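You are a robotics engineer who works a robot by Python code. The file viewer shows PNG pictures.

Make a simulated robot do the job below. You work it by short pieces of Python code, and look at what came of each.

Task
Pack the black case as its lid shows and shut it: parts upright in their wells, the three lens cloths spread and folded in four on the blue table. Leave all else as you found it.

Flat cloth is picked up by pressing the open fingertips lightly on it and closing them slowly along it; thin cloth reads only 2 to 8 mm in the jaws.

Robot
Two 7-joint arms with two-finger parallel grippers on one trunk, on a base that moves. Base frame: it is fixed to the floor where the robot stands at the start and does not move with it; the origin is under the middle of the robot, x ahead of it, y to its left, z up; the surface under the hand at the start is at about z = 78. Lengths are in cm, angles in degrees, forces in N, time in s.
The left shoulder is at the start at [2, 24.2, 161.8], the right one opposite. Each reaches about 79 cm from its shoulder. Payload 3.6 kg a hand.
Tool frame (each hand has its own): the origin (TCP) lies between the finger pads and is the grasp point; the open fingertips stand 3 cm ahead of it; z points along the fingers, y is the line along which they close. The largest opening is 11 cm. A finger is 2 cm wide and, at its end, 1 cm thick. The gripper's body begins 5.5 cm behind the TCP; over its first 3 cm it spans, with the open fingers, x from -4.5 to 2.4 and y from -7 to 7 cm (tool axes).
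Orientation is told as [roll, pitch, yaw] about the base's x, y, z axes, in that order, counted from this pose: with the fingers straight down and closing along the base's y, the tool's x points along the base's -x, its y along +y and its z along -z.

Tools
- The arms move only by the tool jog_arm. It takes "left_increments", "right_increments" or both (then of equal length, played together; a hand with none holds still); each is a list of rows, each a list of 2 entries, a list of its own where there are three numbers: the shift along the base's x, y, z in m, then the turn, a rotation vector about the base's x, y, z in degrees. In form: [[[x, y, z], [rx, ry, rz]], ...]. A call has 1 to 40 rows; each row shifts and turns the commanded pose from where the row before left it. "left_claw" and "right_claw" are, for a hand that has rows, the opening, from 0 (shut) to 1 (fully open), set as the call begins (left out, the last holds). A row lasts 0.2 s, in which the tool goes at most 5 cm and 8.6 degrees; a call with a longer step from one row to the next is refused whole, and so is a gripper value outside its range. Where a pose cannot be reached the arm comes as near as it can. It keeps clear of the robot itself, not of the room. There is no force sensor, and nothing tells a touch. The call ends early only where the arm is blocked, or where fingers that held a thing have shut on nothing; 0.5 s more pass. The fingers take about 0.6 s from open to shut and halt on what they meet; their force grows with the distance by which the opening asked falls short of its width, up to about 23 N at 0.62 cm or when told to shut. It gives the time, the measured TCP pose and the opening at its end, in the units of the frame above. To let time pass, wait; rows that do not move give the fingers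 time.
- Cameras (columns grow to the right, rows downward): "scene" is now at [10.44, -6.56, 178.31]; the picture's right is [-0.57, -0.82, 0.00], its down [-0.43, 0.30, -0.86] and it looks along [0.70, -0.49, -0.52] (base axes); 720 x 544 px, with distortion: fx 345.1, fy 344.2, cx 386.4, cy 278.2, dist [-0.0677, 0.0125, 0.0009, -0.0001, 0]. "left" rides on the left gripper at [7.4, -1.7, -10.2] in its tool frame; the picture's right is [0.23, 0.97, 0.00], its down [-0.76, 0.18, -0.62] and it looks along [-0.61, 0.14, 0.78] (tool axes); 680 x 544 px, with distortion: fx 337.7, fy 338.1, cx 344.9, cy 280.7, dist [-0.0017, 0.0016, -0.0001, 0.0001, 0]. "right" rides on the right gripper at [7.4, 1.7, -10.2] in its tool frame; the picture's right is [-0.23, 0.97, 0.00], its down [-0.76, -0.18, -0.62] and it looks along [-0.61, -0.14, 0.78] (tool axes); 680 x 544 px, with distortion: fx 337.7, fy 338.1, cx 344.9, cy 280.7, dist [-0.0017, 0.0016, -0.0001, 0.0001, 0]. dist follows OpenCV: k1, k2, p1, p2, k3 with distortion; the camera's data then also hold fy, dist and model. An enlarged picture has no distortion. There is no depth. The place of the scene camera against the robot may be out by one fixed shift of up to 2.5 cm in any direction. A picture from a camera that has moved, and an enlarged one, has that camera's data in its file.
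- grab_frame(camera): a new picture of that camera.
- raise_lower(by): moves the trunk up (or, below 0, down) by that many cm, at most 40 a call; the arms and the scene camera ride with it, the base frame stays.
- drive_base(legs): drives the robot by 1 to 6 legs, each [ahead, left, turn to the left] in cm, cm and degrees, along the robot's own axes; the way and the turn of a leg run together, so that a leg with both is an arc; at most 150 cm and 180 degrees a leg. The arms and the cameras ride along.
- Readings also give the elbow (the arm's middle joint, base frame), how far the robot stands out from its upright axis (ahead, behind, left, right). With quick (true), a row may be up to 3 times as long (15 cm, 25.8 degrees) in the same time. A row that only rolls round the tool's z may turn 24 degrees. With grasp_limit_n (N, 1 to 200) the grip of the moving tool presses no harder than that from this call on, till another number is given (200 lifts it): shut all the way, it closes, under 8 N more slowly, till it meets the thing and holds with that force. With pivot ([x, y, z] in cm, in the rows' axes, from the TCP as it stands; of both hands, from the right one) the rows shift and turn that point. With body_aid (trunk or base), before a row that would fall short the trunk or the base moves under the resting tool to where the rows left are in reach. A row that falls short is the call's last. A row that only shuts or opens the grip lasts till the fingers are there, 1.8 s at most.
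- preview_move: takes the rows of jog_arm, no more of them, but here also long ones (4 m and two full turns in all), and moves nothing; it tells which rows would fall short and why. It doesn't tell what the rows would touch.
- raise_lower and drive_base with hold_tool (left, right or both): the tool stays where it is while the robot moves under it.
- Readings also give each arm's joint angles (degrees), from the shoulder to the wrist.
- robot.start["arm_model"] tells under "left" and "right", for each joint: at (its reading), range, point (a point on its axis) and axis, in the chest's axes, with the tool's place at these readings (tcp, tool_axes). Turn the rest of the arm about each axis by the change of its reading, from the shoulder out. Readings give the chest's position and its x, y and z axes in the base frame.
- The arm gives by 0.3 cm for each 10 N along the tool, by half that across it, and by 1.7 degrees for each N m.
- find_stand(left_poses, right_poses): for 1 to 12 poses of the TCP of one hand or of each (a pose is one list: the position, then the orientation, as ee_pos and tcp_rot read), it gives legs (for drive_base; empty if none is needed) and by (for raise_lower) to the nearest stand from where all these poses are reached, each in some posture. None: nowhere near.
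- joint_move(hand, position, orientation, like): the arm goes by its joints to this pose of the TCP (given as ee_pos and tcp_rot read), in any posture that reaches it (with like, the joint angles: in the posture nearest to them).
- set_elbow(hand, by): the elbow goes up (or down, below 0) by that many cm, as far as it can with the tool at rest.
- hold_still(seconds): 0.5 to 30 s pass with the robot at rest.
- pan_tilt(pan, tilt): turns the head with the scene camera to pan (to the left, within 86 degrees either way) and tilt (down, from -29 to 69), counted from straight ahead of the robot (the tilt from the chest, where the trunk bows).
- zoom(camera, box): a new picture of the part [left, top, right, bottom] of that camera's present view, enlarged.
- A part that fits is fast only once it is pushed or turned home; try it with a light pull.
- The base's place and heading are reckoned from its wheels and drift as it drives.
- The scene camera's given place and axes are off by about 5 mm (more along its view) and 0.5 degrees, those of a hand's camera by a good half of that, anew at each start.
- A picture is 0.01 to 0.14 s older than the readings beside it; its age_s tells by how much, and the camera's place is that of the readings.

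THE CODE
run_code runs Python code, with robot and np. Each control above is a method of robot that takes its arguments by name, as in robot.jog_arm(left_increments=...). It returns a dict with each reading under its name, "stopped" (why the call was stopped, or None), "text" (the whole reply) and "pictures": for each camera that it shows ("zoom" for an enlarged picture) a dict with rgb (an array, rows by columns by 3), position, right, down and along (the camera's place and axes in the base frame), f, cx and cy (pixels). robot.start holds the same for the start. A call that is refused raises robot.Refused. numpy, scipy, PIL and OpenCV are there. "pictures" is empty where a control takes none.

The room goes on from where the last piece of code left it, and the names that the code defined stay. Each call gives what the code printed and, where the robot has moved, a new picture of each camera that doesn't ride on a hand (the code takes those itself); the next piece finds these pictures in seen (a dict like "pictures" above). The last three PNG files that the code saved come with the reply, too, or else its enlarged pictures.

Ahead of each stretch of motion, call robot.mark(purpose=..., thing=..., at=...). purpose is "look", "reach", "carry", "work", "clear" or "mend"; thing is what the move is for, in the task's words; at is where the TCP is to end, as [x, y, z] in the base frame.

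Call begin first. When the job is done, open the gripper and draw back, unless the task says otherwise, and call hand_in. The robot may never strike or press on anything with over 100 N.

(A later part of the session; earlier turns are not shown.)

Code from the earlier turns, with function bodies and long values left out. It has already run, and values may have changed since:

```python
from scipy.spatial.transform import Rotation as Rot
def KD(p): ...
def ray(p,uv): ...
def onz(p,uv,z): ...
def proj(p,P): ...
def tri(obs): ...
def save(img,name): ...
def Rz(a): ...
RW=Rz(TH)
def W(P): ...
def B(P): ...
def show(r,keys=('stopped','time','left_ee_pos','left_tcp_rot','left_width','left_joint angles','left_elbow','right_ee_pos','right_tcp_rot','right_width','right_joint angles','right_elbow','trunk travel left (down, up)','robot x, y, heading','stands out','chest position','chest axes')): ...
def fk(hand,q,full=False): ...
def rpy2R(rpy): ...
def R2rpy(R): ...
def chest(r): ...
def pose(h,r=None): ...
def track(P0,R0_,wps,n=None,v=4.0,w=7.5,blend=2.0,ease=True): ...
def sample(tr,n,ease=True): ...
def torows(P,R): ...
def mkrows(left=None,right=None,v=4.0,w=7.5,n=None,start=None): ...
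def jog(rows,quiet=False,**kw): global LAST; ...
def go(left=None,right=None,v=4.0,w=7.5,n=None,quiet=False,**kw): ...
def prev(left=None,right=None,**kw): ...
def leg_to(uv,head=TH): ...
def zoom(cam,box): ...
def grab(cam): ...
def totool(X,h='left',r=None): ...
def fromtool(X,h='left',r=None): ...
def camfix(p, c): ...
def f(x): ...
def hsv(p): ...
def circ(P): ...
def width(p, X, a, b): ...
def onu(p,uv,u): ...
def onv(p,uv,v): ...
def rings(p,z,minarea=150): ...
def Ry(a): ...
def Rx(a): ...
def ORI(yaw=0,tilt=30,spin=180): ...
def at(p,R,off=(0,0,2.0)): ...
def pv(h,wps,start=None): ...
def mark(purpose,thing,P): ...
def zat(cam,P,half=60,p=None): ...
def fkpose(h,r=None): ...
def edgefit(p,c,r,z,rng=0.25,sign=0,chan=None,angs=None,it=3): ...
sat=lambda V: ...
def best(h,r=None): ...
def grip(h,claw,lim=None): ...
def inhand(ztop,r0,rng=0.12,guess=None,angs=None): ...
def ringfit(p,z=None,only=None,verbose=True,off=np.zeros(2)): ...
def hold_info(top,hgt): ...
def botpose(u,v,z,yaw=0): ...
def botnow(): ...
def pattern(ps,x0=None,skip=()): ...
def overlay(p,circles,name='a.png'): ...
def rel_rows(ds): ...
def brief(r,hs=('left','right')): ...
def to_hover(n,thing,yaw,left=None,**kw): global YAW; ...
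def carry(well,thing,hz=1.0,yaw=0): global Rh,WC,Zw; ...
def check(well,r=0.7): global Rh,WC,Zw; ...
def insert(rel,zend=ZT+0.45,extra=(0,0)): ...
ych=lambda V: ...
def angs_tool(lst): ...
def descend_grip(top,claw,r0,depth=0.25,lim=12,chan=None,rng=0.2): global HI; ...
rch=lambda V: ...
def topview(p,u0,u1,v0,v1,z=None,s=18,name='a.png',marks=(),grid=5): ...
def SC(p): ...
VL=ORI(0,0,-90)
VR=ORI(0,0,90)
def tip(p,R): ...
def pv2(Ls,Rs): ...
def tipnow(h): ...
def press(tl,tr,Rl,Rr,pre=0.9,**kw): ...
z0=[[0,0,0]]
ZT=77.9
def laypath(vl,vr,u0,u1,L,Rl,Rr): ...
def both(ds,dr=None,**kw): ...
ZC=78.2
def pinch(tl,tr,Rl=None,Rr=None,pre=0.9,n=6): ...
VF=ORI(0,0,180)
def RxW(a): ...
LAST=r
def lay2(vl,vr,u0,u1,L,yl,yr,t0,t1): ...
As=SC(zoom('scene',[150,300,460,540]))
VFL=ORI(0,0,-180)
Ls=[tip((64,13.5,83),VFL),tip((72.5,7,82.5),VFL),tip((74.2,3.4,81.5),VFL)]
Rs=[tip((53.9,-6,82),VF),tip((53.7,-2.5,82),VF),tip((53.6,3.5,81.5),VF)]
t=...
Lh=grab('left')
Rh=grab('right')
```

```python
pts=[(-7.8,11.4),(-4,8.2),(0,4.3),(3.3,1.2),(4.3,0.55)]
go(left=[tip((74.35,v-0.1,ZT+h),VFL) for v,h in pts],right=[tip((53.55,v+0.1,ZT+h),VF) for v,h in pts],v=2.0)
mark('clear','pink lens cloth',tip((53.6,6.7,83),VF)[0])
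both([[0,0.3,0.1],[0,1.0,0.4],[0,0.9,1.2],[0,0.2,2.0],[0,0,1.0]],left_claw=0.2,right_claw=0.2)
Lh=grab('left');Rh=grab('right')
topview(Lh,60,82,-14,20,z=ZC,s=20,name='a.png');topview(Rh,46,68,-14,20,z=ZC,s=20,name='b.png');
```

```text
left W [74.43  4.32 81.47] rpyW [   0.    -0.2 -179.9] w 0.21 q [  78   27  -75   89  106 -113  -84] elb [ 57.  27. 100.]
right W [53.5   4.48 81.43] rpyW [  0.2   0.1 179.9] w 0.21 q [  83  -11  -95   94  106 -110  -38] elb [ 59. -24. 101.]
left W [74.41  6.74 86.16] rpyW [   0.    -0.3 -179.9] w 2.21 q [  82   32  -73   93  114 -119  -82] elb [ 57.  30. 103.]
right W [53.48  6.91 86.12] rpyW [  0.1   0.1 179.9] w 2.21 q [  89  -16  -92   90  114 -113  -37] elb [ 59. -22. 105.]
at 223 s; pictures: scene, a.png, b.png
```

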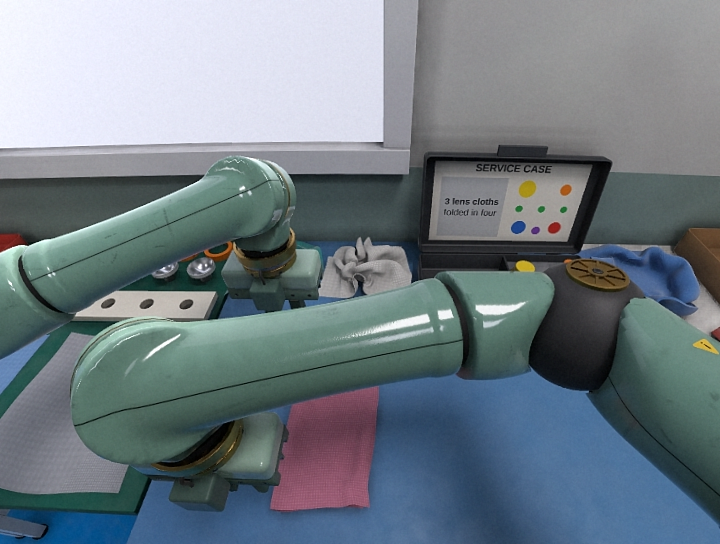

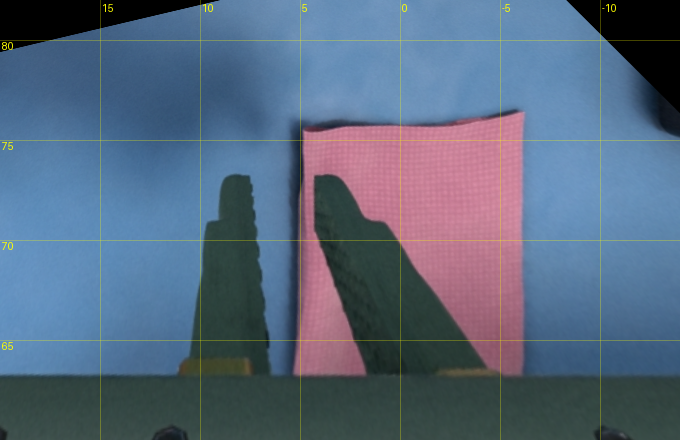

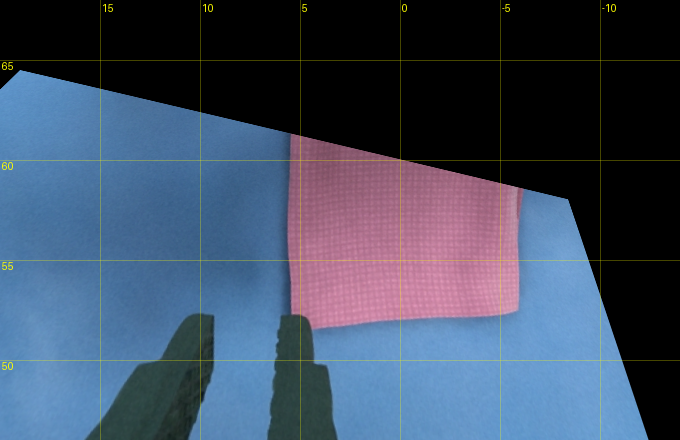

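```python
SL=RxW(-10)@VL;SR=RxW(15)@VR
Ls=[tip((73,9,83.5),ORI(0,0,-150)),tip((66,7,83),RxW(-8)@ORI(0,0,-100)),tip((64,4.3,81.5),SL)]
Rs=[tip((54.5,-4,83.5),RxW(5)@ORI(0,0,155)),tip((61.5,-7,83),RxW(13)@ORI(0,0,102)),tip((64,-5.9,81.5),SR)]
t=pv2(Ls+[tip((64,4.3,78.2),SL),tip((62,4.3,91),SL),tip((75,4.3,78.5),SL)],Rs+[tip((64,-5.9,78.2),SR),tip((62,-5.9,91),SR),tip((75,-5.9,78.5),SR)])
if t.startswith('every'):
    mark('reach','pink lens cloth (second fold)',tip((64,-5.9,78.2),SR)[0])
    rows=[mkrows(left=Ls,right=Rs)]
    print(robot.preview_move(**rows[0])['text'])
    go(left=Ls,right=Rs,left_claw=0.3,right_claw=0.3)
    Lh=grab('left');Rh=grab('right')
    topview(Lh,48,80,-14,12,z=ZC,s=20,name='a.png');topview(Rh,48,80,-14,12,z=ZC,s=20,name='b.png');save(Rh['rgb'],'c.png')
```

```text
every row is in reach
every row is in reach
left W [64.01  4.77 84.47] rpyW [  0.4  -9.7 -90.2] w 3.3 q [ 82  44 -84 119 106 -97  14] elb [ 53.  35. 104.]
right W [64.08 -6.67 84.38] rpyW [  0.2 -15.   90. ] w 3.3 q [ 85  19 -88 106 102 -91  23] elb [ 60. -40. 103.]
at 226 s; pictures: scene, a.png, b.png, c.png
```

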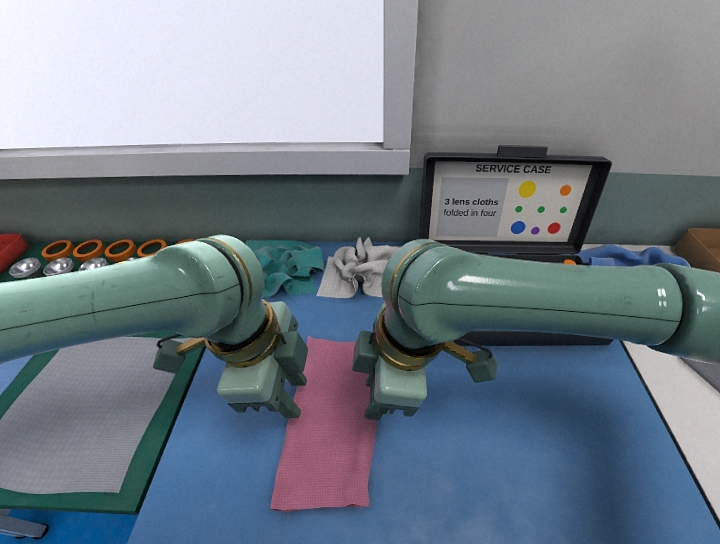

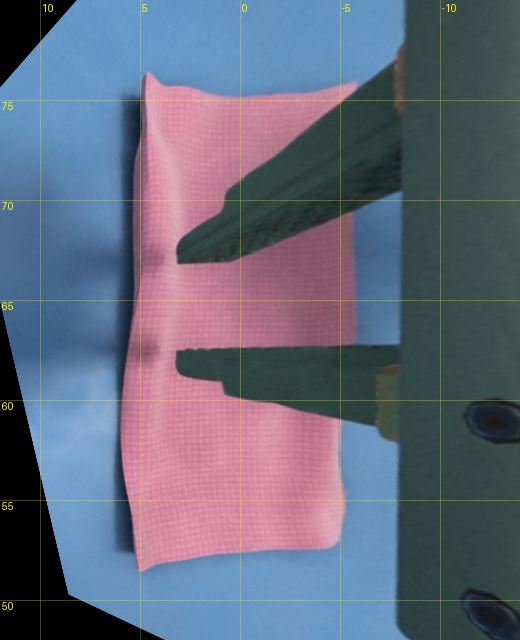

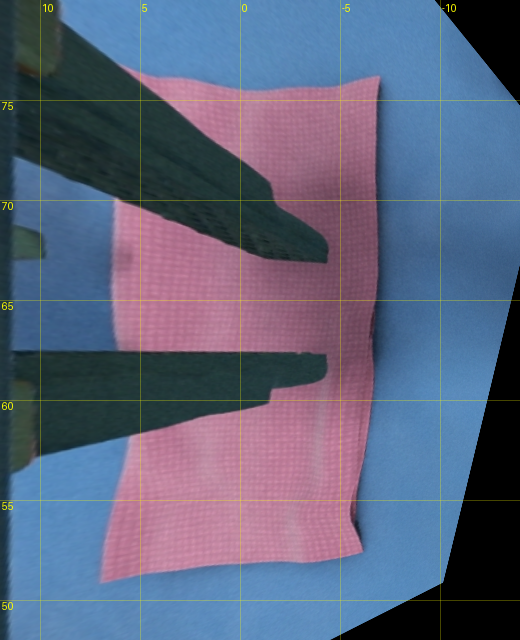

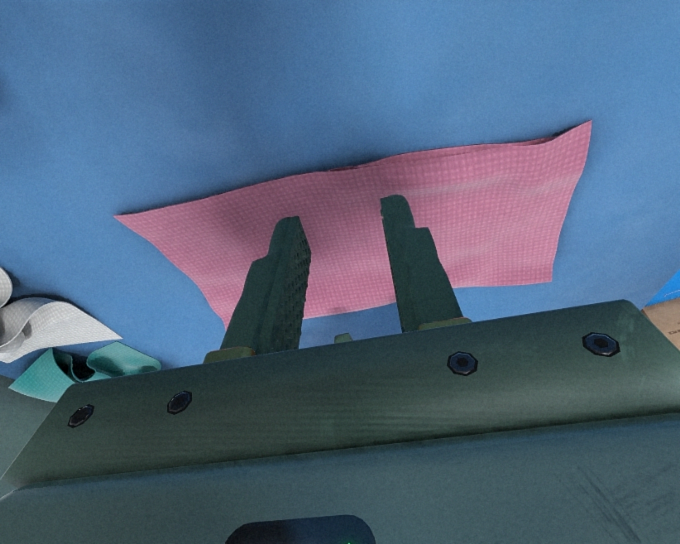

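```python
Z1_=zoom('right',[230,110,470,250]);Z2_=zoom('right',[100,130,300,290]);Z3_=zoom('right',[430,100,620,250])
```

```text
at 226 s; pictures: 451_zoom.png, 452_zoom.png, 453_zoom.png
```

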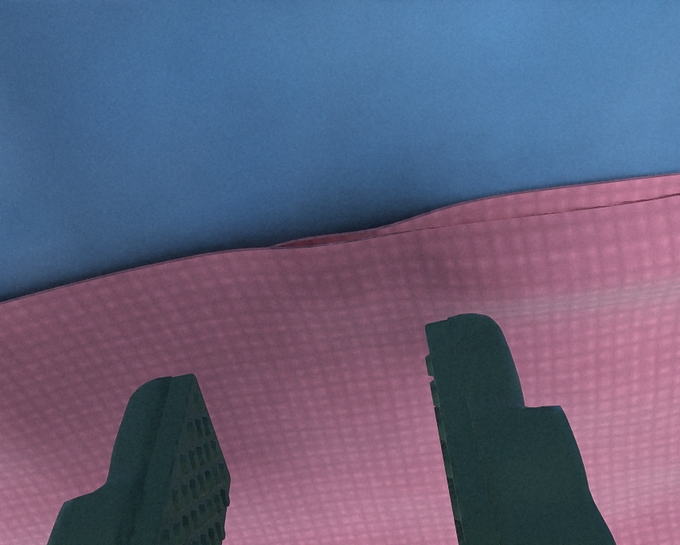

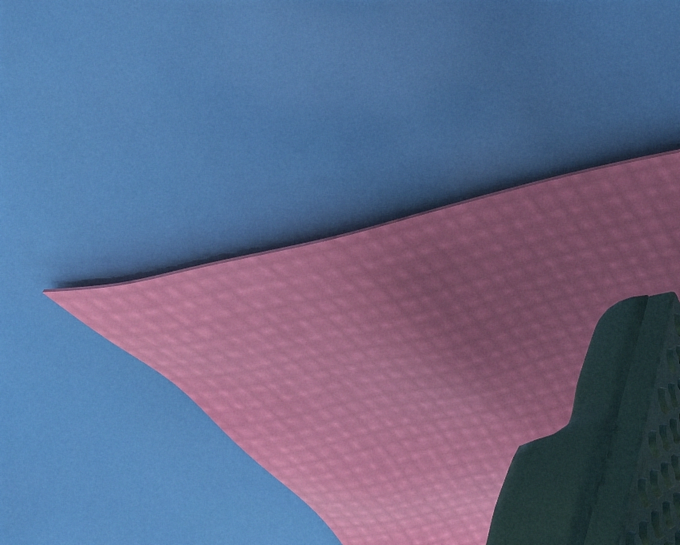

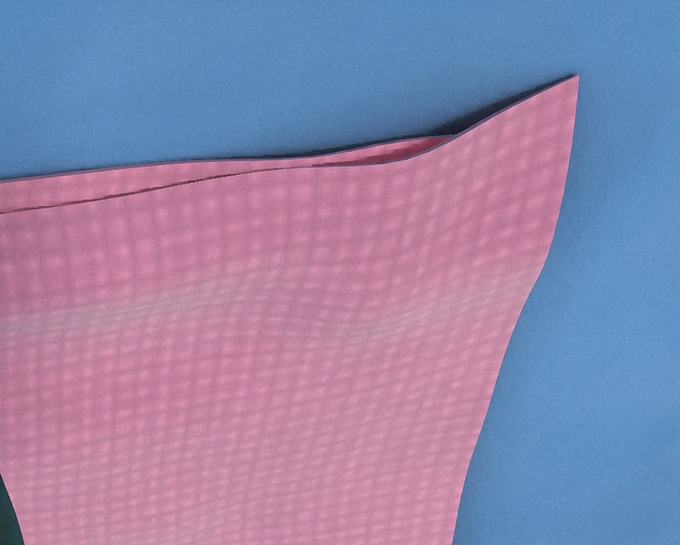

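```python
mark('work','pink lens cloth (second fold)',tip((63.5,5,79),SL)[0])
pinch((63.5,3.3,77.9),None,SL,None,n=5)
jog({'left_increments':rel_rows([[0,0.1,0.6],[0,0.6,0.2],[0,0.6,0],[0,0.3,0]])},grasp_limit_n=15)
Rh=grab('right');Lh=grab('left');Z1_=zoom('right',[230,110,470,250])
topview(Rh,48,80,-14,12,z=ZC-0.1,s=20,name='b.png');save(Lh['rgb'],'a.png');save(Z1_['rgb'],'c.png')
```

```text
left tip [63.5   3.32 78.08]
left W [63.52  3.79 81.01] rpyW [ -0.  -10.  -89.7] w 0.21 q [ 78  42 -85 117 100 -94  13] elb [ 53.  34. 102.]
left W [63.46  5.42 81.64] rpyW [ -0.5 -10.  -89.6] w 0.21 q [ 78  44 -84 118 102 -94  11] elb [ 52.  35. 102.]
at 231 s; pictures: scene, b.png, a.png, c.png
```

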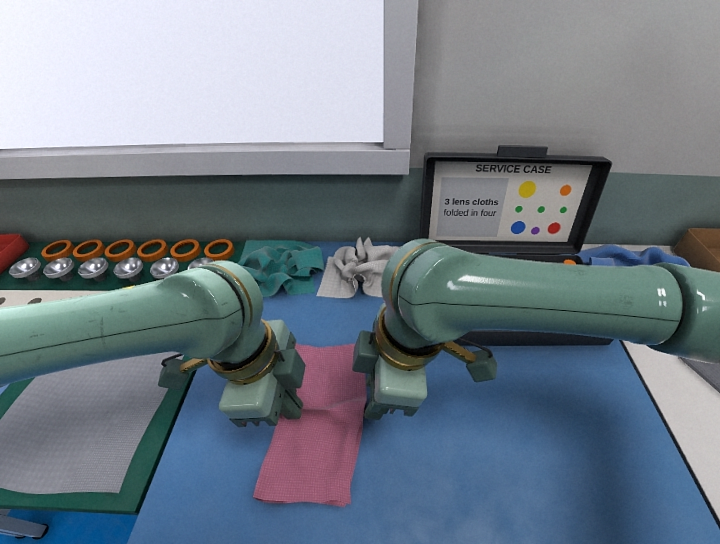

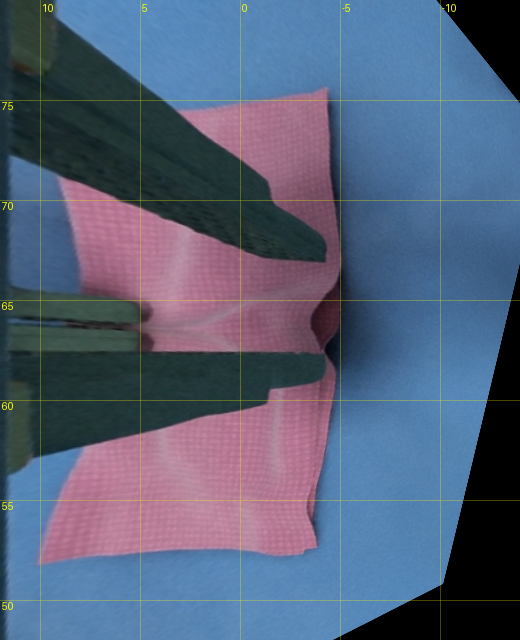

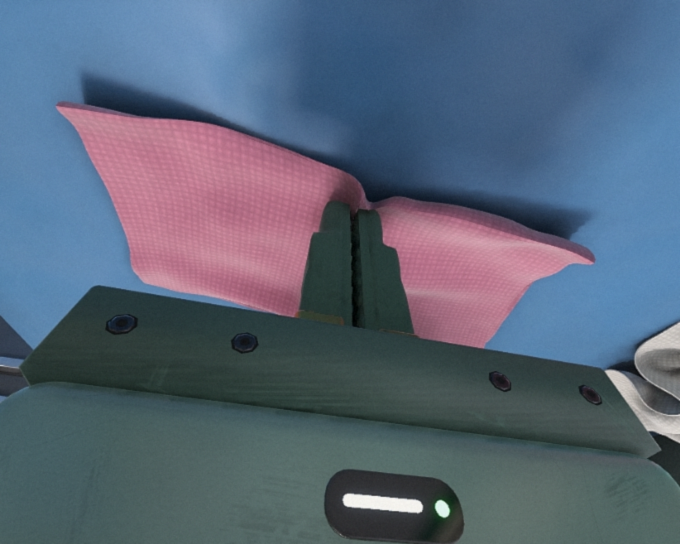

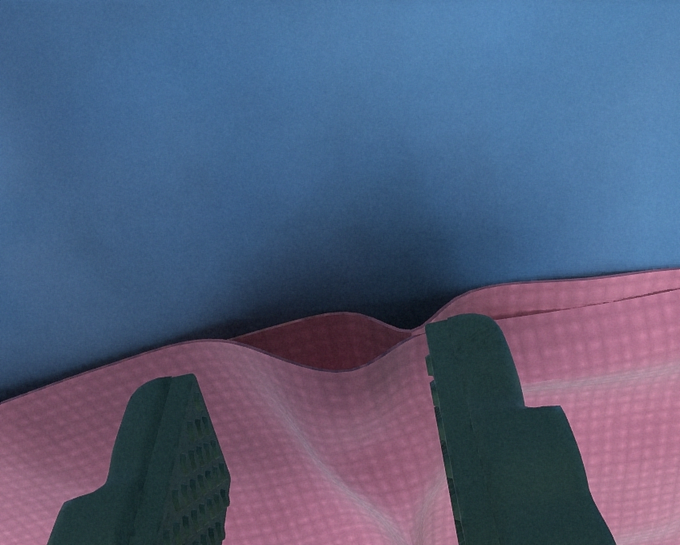

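```python
def RyW(a): return RW@Ry(a)@RW.T
for z in (78.05,78.25):
    print(z,W(onz(Z1_,[(470,288),(520,281),(600,274),(520,315),(600,301),(230,339),(300,320),(350,312)],z)).tolist())
SR25=RxW(25)@VR
SRp=RyW(-4)@SR25
print(W(SRp[:,1]),W(SRp[:,2]))
go(right=[tip((63.6,-3.65,79.2),SRp)],v=1.5,right_claw=0.37)
Z1_=zoom('right',[250,130,450,290])
w_=LAST['right_width']/2
print(W(fromtool([[1,w_,3],[1,-w_,3]],'right')),proj(Z1_,fromtool([[1,w_,3],[1,-w_,3]],'right')))
```

```text
78.05 [[61.37371476840281, -4.784128937882368, 78.05], [60.46021207101286, -4.696545136254878, 78.05], [59.01017045944385, -4.462626160107794, 78.05], [60.50544136867075, -3.9043374274699136, 78.05], [59.00476207711635, -3.832133143103343, 78.05], [65.96579306180679, -4.815889463920245, 78.05], [64.57058947821353, -4.9008692186692695, 78.05], [63.62364679484729, -4.833950488030928, 78.05]]
78.25 [[61.388074247417876, -4.945762375623218, 78.25], [60.48729442882165, -4.859398404101964, 78.25], [59.05744838287339, -4.628737352413755, 78.25], [60.531893791971775, -4.078224228865532, 78.25], [59.052115326205026, -4.00702557520045, 78.25], [65.9161960186296, -4.977080554501789, 78.25], [64.54042423982177, -5.060876747206959, 78.25], [63.6066701732155, -4.994890032315672, 78.25]]
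[-1.    0.   -0.07] [ 0.06  0.42 -0.9 ]
right W [63.39 -4.93 81.9 ] rpyW [ -4.6 -24.9  91.8] w 4.11 q [ 76  22 -85 109  86 -80  19] elb [ 57. -42.  99.]
[[61.57 -4.57 78.62]
 [65.67 -4.58 78.92]] [[469.08 226.05]
 [151.29 294.12]]
at 232 s; pictures: scene, 462_zoom.png
```

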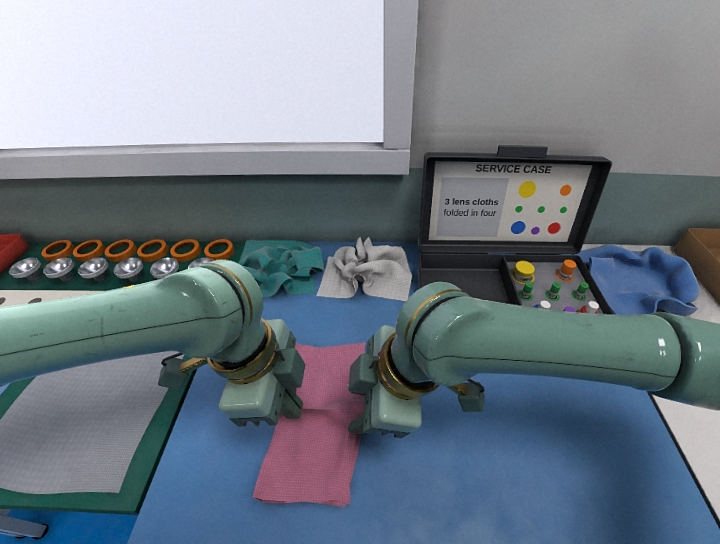

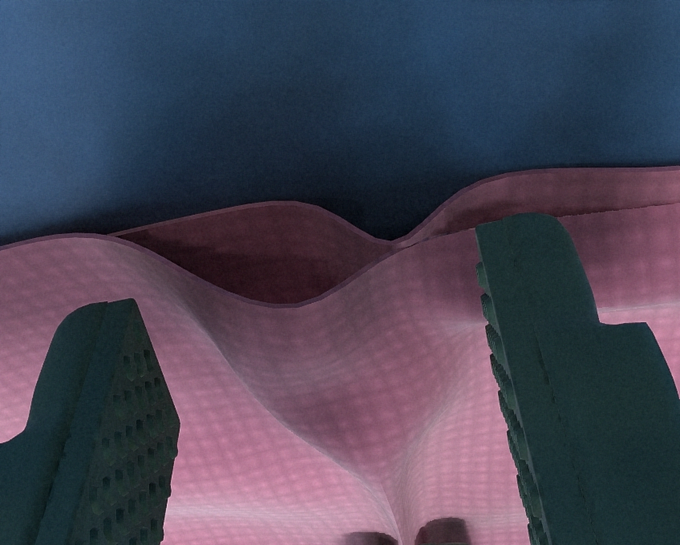

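```python
for z in (77.95,78.1,78.3):
    print(z,W(onz(Z1_,[(490,177),(530,169),(600,166),(470,229),(560,216),(600,211),(110,235),(60,234)],z)).round(2).tolist())
As=SC(zoom('scene',[325,385,395,455]))
topview(As,56,70,-10,4,z=78.0,s=45,name='a.png',grid=1);
```

```text
77.95 [[61.25, -4.63, 77.95], [60.75, -4.65, 77.95], [59.9, -4.5, 77.95], [61.59, -3.71, 77.95], [60.41, -3.68, 77.95], [59.9, -3.66, 77.95], [66.23, -4.71, 77.95], [66.86, -4.89, 77.95]]
78.1 [[61.25, -4.8, 78.1], [60.76, -4.82, 78.1], [59.92, -4.67, 78.1], [61.58, -3.89, 78.1], [60.42, -3.87, 78.1], [59.92, -3.84, 78.1], [66.16, -4.88, 78.1], [66.78, -5.05, 78.1]]
78.3 [[61.25, -5.02, 78.3], [60.77, -5.05, 78.3], [59.95, -4.9, 78.3], [61.57, -4.13, 78.3], [60.44, -4.11, 78.3], [59.95, -4.08, 78.3], [66.06, -5.1, 78.3], [66.67, -5.27, 78.3]]
at 232 s; pictures: a.png
```

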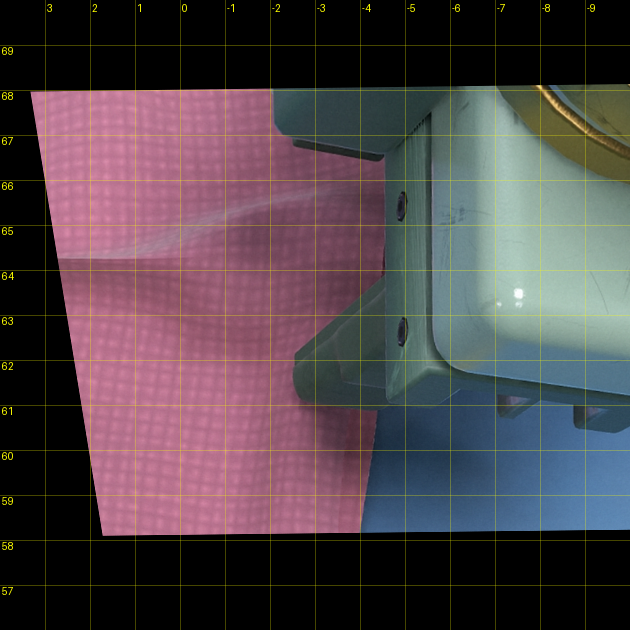

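```python
jog({'right_increments':rel_rows([[0,0.2,-0.4],[0,0,-0.3],[0,0,-0.2]])});print(W(fromtool([[1,w_,3],[1,-w_,3]],'right')))
Z0_=zoom('right',[250,130,450,290])
jog({'left_increments':rel_rows([[0,0.4,0],[0,0.5,0],[0,0.3,0]])})
Z1_=zoom('right',[250,130,450,290]);Rh=grab('right');save(Z0_['rgb'],'a.png');save(Z1_['rgb'],'b.png');save(Rh['rgb'],'c.png')
```

```text
right W [63.34 -4.72 81.2 ] rpyW [ -4.4 -25.   91.8] w 4.11 q [ 75  21 -85 108  85 -80  18] elb [ 57. -41.  98.]
[[61.51 -4.35 77.92]
 [65.61 -4.35 78.21]]
left W [63.52  6.63 81.62] rpyW [ -0.5 -10.1 -89.6] w 0.21 q [ 78  47 -84 118 102 -94   9] elb [ 52.  36. 103.]
at 235 s; pictures: scene, a.png, b.png, c.png
```

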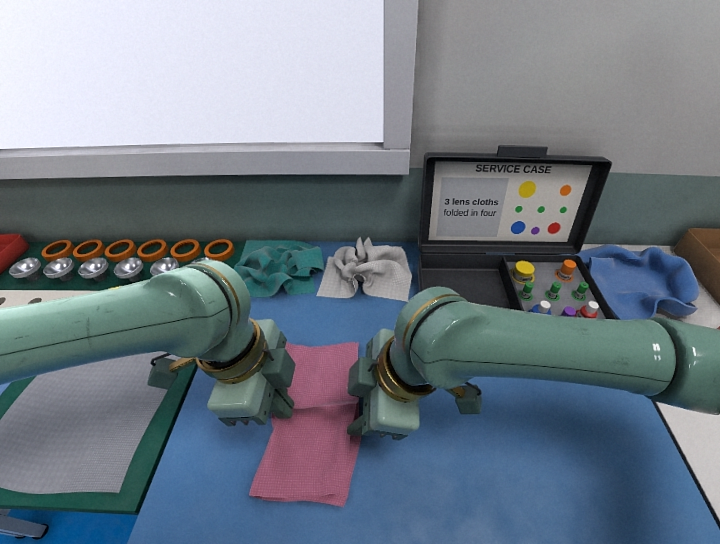

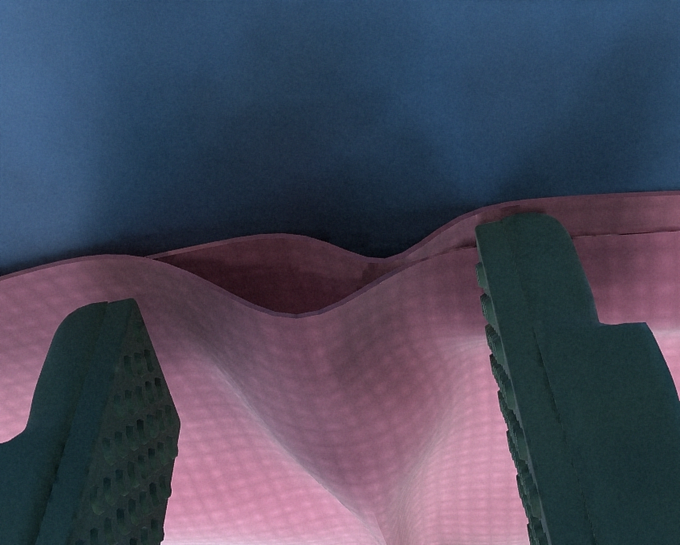

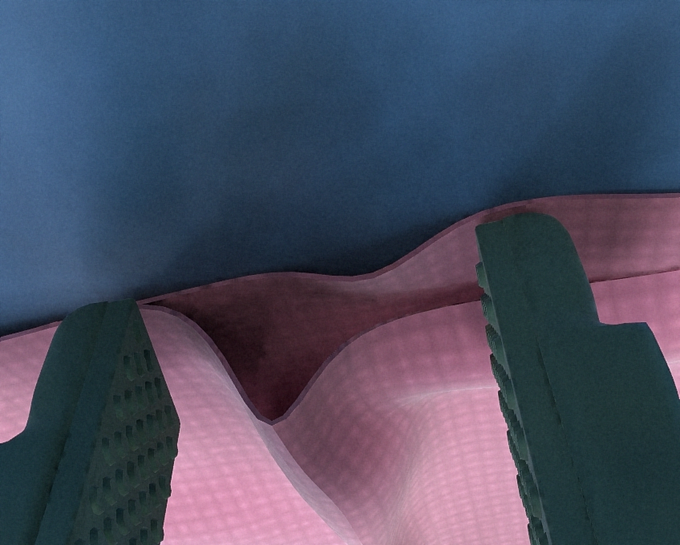

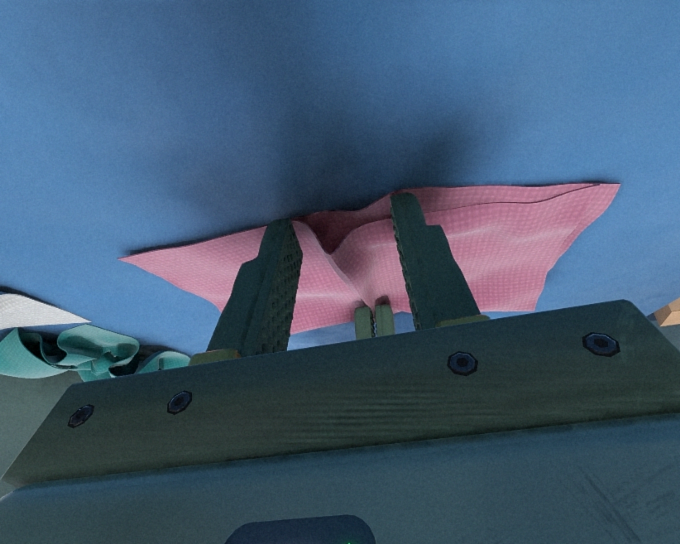

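```python
P,R=best('right');piv=R@[1,w_,3]
Rn=Rz(10)@RyW(3.2)@R
rv=Rot.from_matrix(Rn@R.T).as_rotvec(degrees=True)
rows=[[[0,0,0],list(Rot.from_matrix(Rz(5)).as_rotvec(degrees=True))]]*2+[[[0,0,-0.001],list(Rot.from_matrix(Rz(10)@RyW(3.2)@Rz(-10)).as_rotvec(degrees=True))]]
jog({'right_increments':rows},pivot=[float(x) for x in piv]);print(W(fromtool([[1,w_,3],[1,-w_,3]],'right')))
Z0_=zoom('right',[250,130,450,290])
jog({'right_increments':rel_rows(z0)},right_claw=0,grasp_limit_n=7.9)
Z1_=zoom('right',[250,130,450,290]);Rh=grab('right');save(Z0_['rgb'],'a.png');save(Z1_['rgb'],'b.png');save(Rh['rgb'],'c.png')
```

```text
right W [63.56 -4.34 81.06] rpyW [ -0.8 -25.3 100.3] w 4.11 q [ 76  20 -84 102  96 -80   2] elb [ 58. -40.  99.]
[[61.51 -4.32 77.89]
 [65.56 -3.61 77.95]]
right W [63.56 -4.32 81.06] rpyW [ -1.  -25.2 100.3] w 0.26 q [ 76  20 -84 102  95 -80   3] elb [ 58. -40.  99.]
at 239 s; pictures: scene, a.png, b.png, c.png
```

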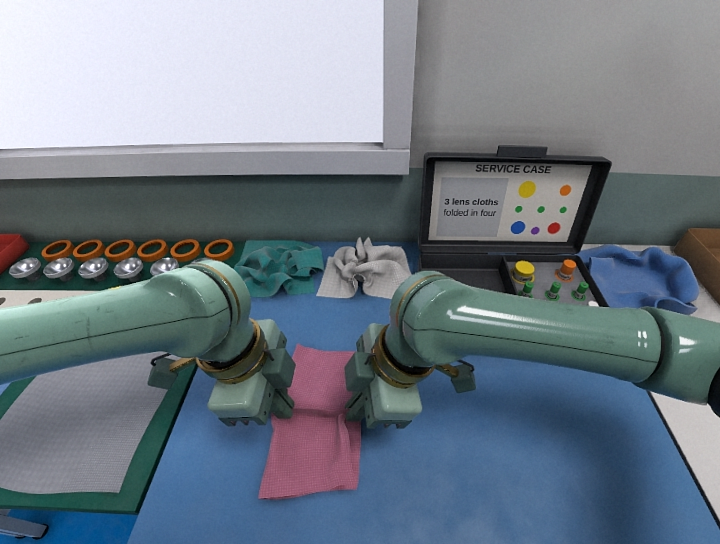

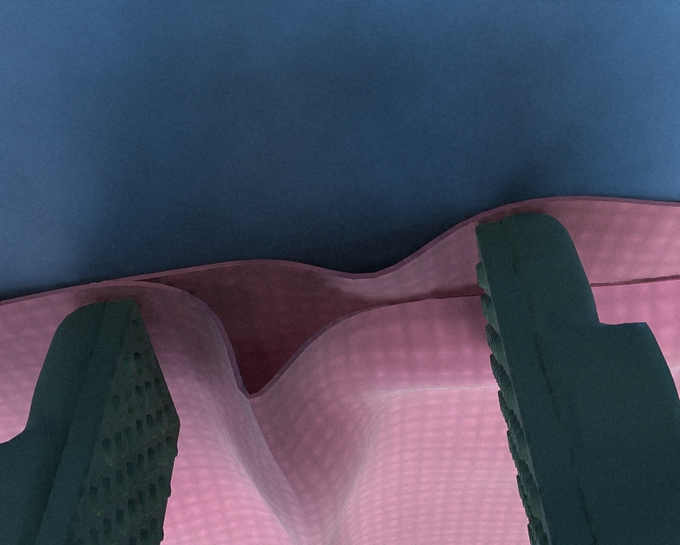

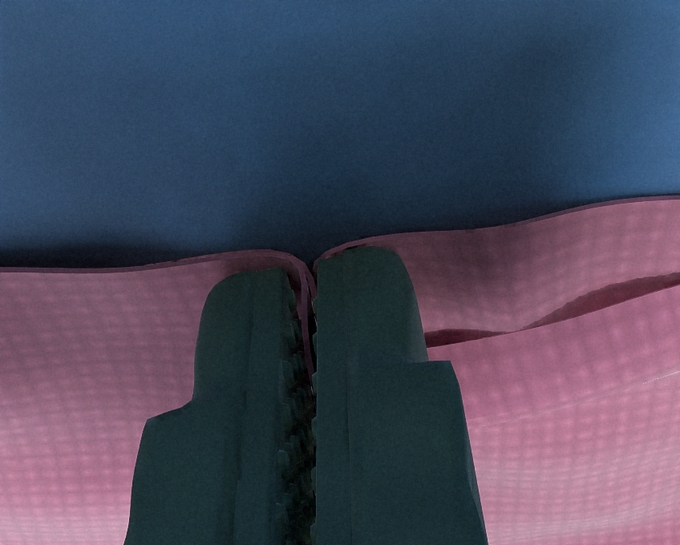

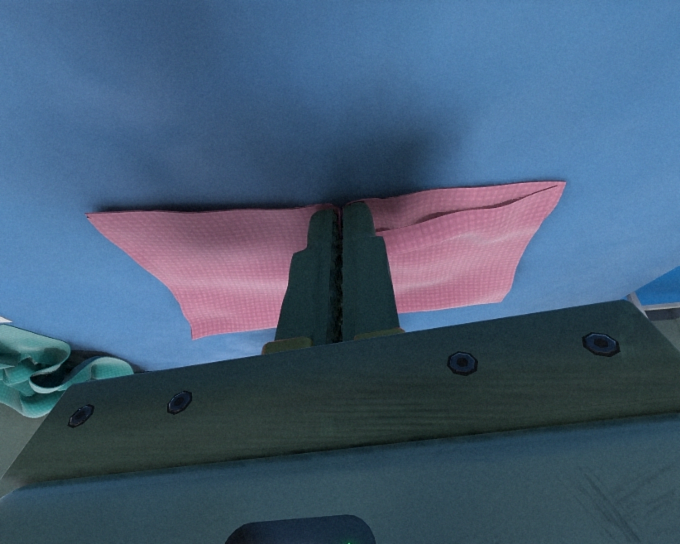

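```python
tl,tr=tipnow('left'),tipnow('right');print(tl,tr)
RL_=pose('left')[1];RR_=pose('right')[1];SRh=RxW(22)@VR
go(left=[tip((63.5,tl[1],80.5),SL),tip((63.3,tl[1],86),SL),tip((62.5,tl[1],91),SL)],right=[tip((63.5,tr[1],80.5),RR_),tip((63.3,tr[1]+0.1,86),SRh),tip((62.5,tr[1]+0.1,91),SRh)],v=2.0,grasp_limit_n=18)
Lh=grab('left');Rh=grab('right');save(Lh['rgb'],'a.png');save(Rh['rgb'],'b.png')
As=SC(zoom('scene',[220,300,420,460]));save(As['rgb'],'c.png')
```

```text
[63.45  6.06 78.73] [63.35 -3.02 78.37]
left W [62.51  6.65 93.93] rpyW [  0.1 -10.  -90.1] w 0.18 q [  96   49  -82  126  124 -104   19] elb [ 53.  37. 110.]
right W [62.44 -4.09 93.59] rpyW [ -0.1 -22.   90. ] w 0.23 q [ 94  19 -83 112 110 -89  29] elb [ 61. -40. 108.]
at 242 s; pictures: scene, a.png, b.png, c.png
```

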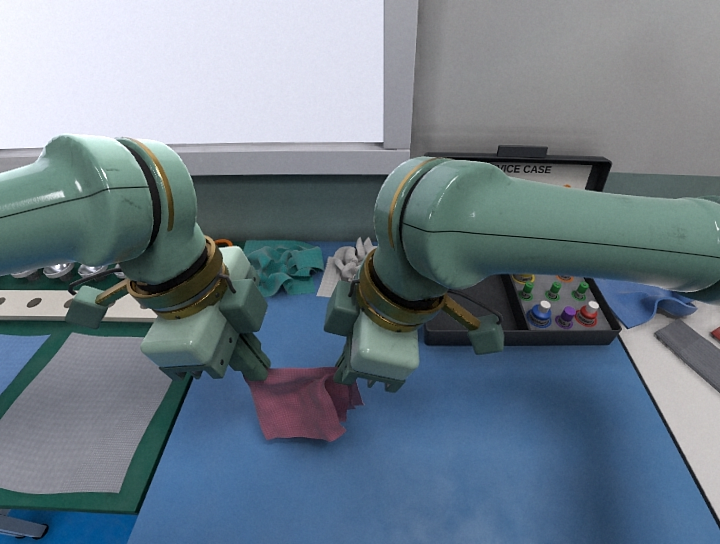

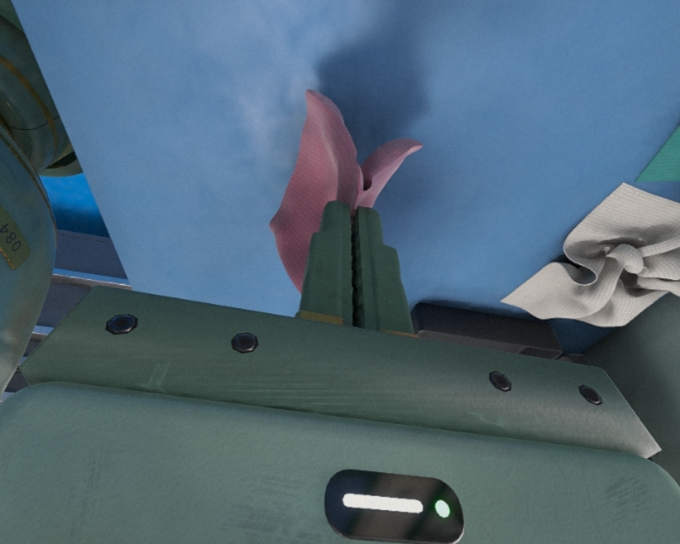

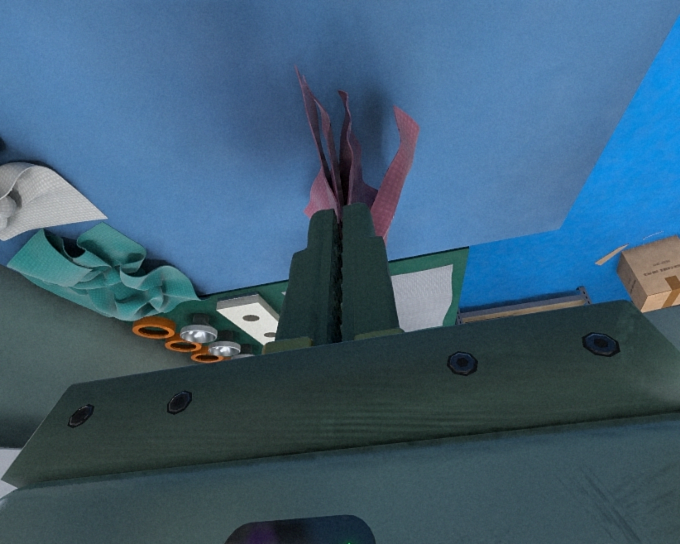

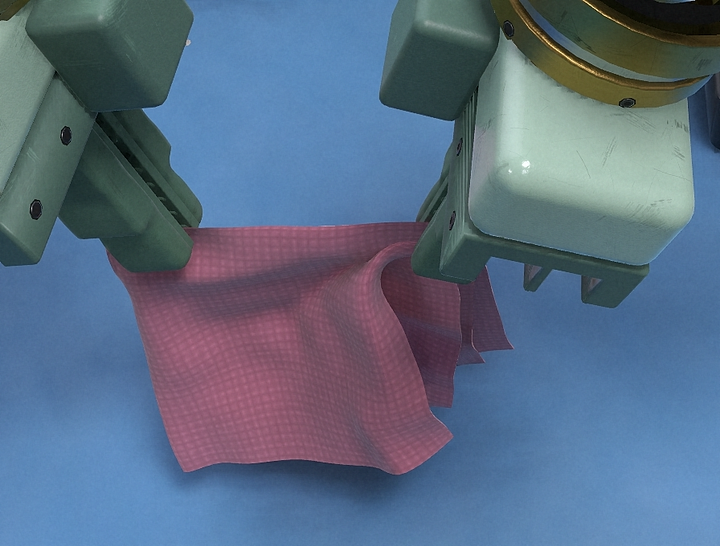

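```python
for ob in ([(As,(186,470)),(Lh,(310,90))],[(As,(514,348)),(Rh,(297,66))],[(As,(452,437)),(Rh,(396,107))],[(As,(452,407)),(Rh,(341,90))]):
    X,res=tri(ob);print(W(X),res)
```

```text
[59.45  7.4  79.89] [0.22 0.22]
[63.96 -4.76 80.35] [0.02 0.02]
[59.12 -3.   83.61] [0.11 0.11]
[61.89 -2.35 79.56] [0.01 0.01]
at 242 s; pictures: none, as the robot has not moved
```

```python
pts=[(64,11.0),(68,9.4),(72,6.2),(76,2.6),(78,1.1),(78.8,0.8)]
mark('work','pink lens cloth (second fold)',tip((78.8,-3,78.8),SRh)[0])
go(left=[tip((u,tl[1]-0.5,ZT+h),SL) for u,h in pts],right=[tip((u,tr[1]-0.4,ZT+h+0.1),SRh) for u,h in pts],v=2.0)
Lh=grab('left');Rh=grab('right');save(Lh['rgb'],'a.png');save(Rh['rgb'],'b.png')
As=SC(zoom('scene',[240,270,420,410]));save(As['rgb'],'c.png')
```

```text
left W [78.8   6.1  81.65] rpyW [  0.1 -10.1 -90.3] w 0.18 q [ 81  30 -77  78 108 -97 -15] elb [ 57.  29. 102.]
right W [78.8  -4.49 81.53] rpyW [  0.2 -21.8  90.2] w 0.23 q [ 82   6 -79  62 105 -84 -14] elb [ 60. -33. 101.]
at 245 s; pictures: scene, a.png, b.png, c.png
```

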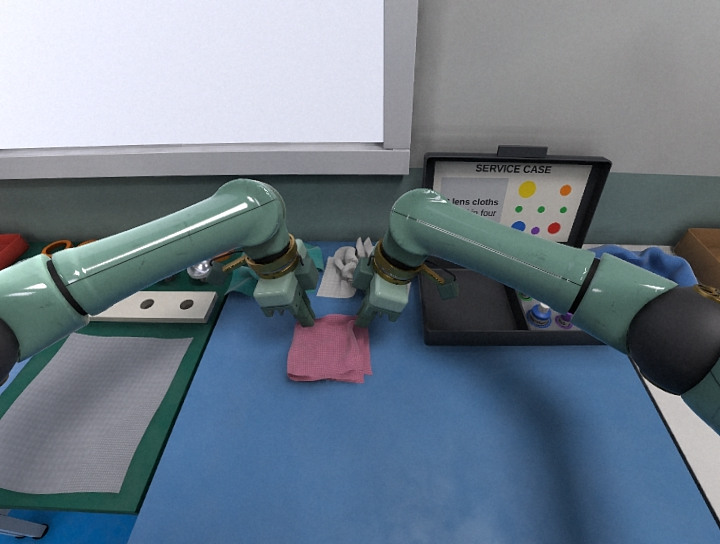

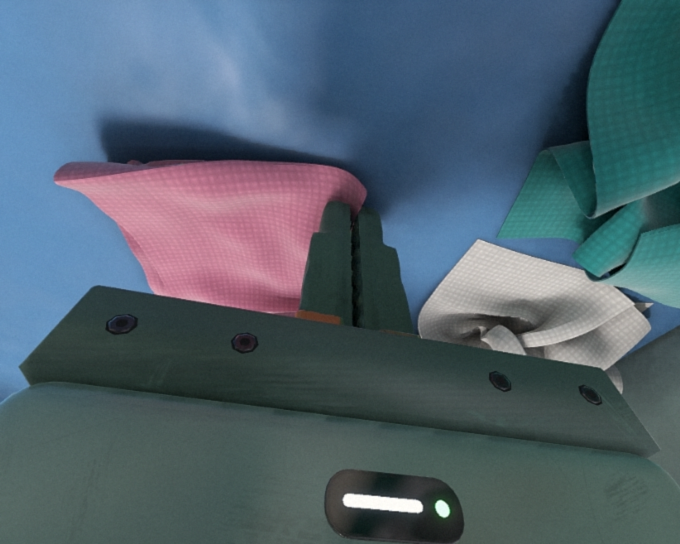

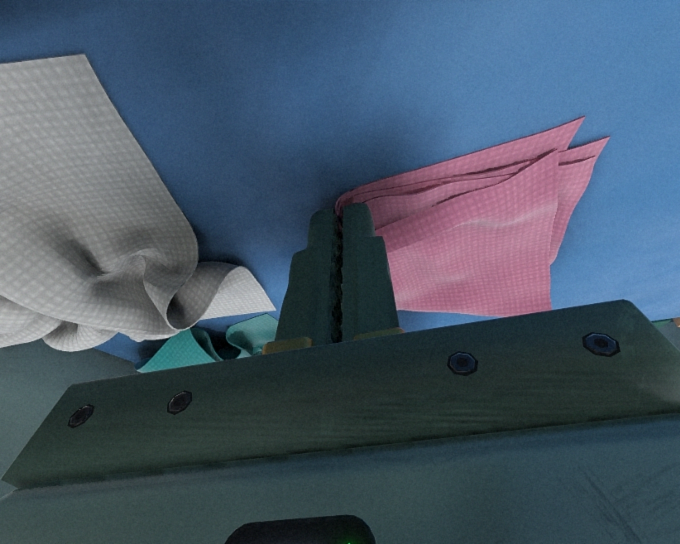

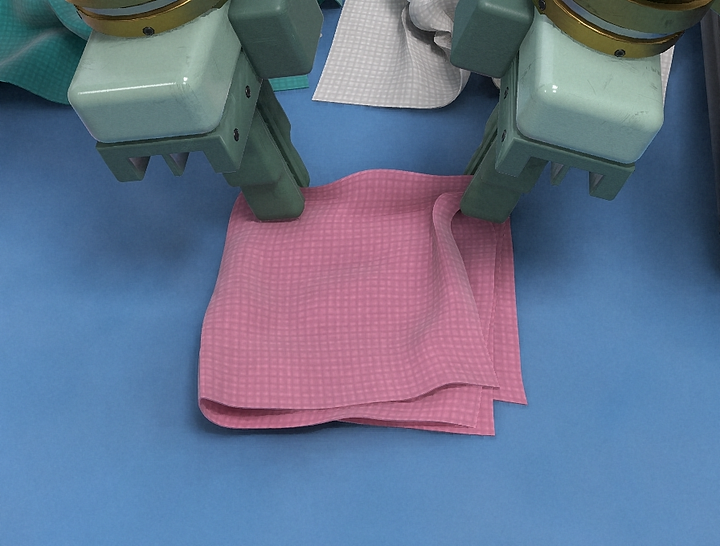

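```python
mark('clear','pink lens cloth',tip((79,-3.4,82.5),SRh)[0])
both([[0,0,0.1],[0.3,0.2,0.8],[0.3,0.3,1.5],[0,0.2,1.0]],[[0,0,0.1],[0.3,-0.3,0.8],[0.3,-0.5,1.5],[0,-0.3,1.0]],left_claw=0.3,right_claw=0.3)
r=robot.hold_still(seconds=1.0);LAST=r
Lh=grab('left');Rh=grab('right');save(Lh['rgb'],'a.png');save(Rh['rgb'],'b.png')
As=SC(zoom('scene',[240,270,420,410]));save(As['rgb'],'c.png')
```

```text
left W [79.46  6.77 85.02] rpyW [  0.  -10.2 -90.2] w 3.3 q [  85   30  -77   79  113 -101  -13] elb [ 57.  29. 104.]
right W [79.44 -5.66 84.93] rpyW [  0.2 -21.8  90. ] w 3.33 q [ 85   8 -77  65 109 -88 -12] elb [ 60. -35. 103.]
at 247 s; pictures: scene, a.png, b.png, c.png
```

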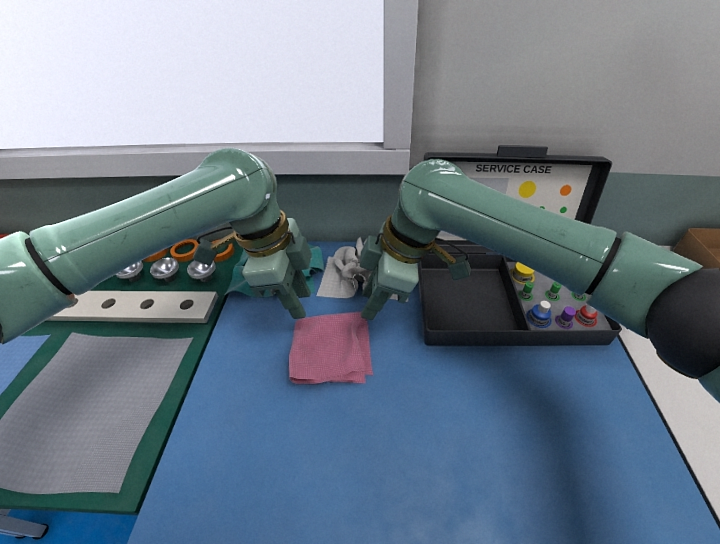

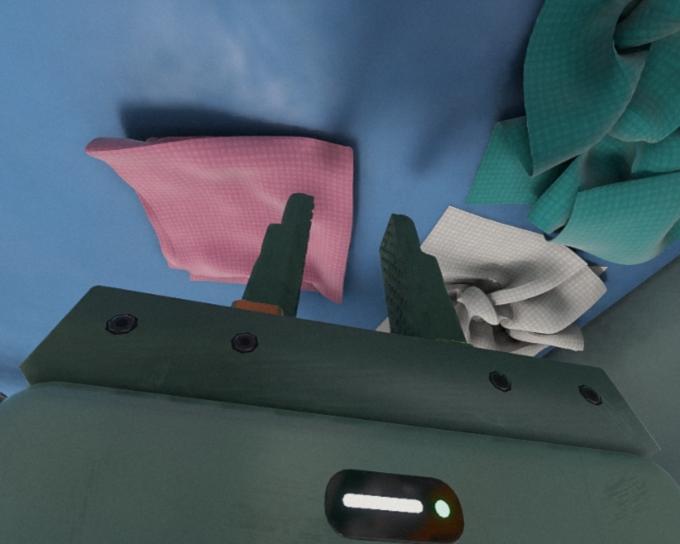

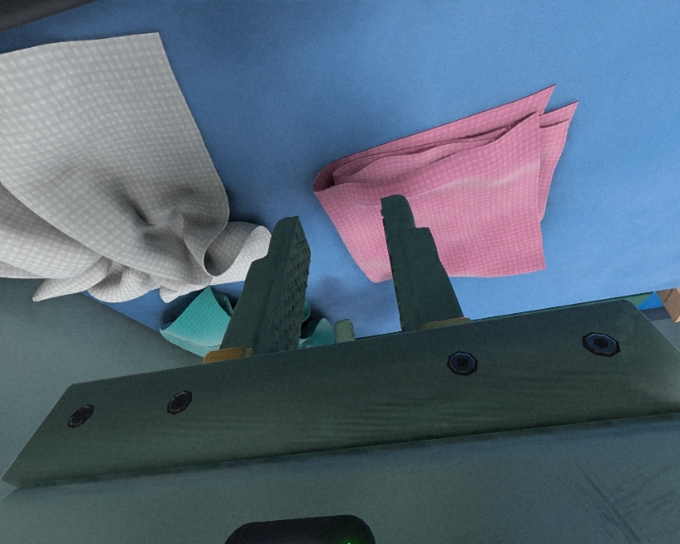

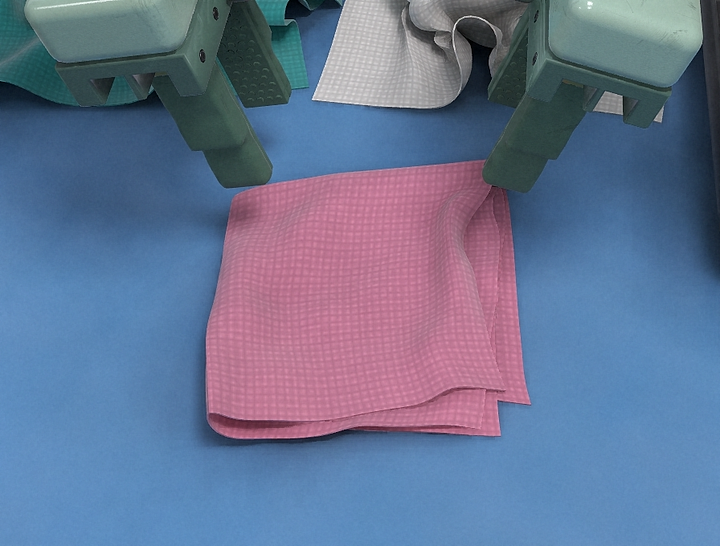

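```python
topview(As,63,85,-9,11,z=78.5,s=32,name='a.png',grid=1)
Zr=zoom('right',[290,130,430,242]);save(Zr['rgb'],'b.png')
print(W(tri([(As,(234,196)),(Lh,(352,147))])[0]),W(tri([(As,(484,161)),(Rh,(314,186))])[0]))
def fw(t,R): return RyW(-t)@R
vl,vr=-16.9,-26.1
Ls=[tip((79,5.5,78.3),SL),tip((78,5.5,92),SL),tip((76,-3,95),fw(8,SL)),tip((77,vl,95),fw(12,SL)),tip((77.5,vl,90),fw(12,SL)),tip((88,vl,79.3),fw(20,SL))]
Rs=[tip((79,-3.5,78.3),SRh),tip((78,-3.5,92),SRh),tip((76,-12,95),fw(8,SRh)),tip((77,vr,95),fw(12,SRh)),tip((77.5,vr,90),fw(12,SRh)),tip((88,vr,79.3),fw(20,SRh))]
pv2(Ls,Rs)
```

```text
[79.37  7.94 78.33] [81.23 -3.31 78.33]
every row is in reach
at 247 s; pictures: scene, a.png, b.png
```

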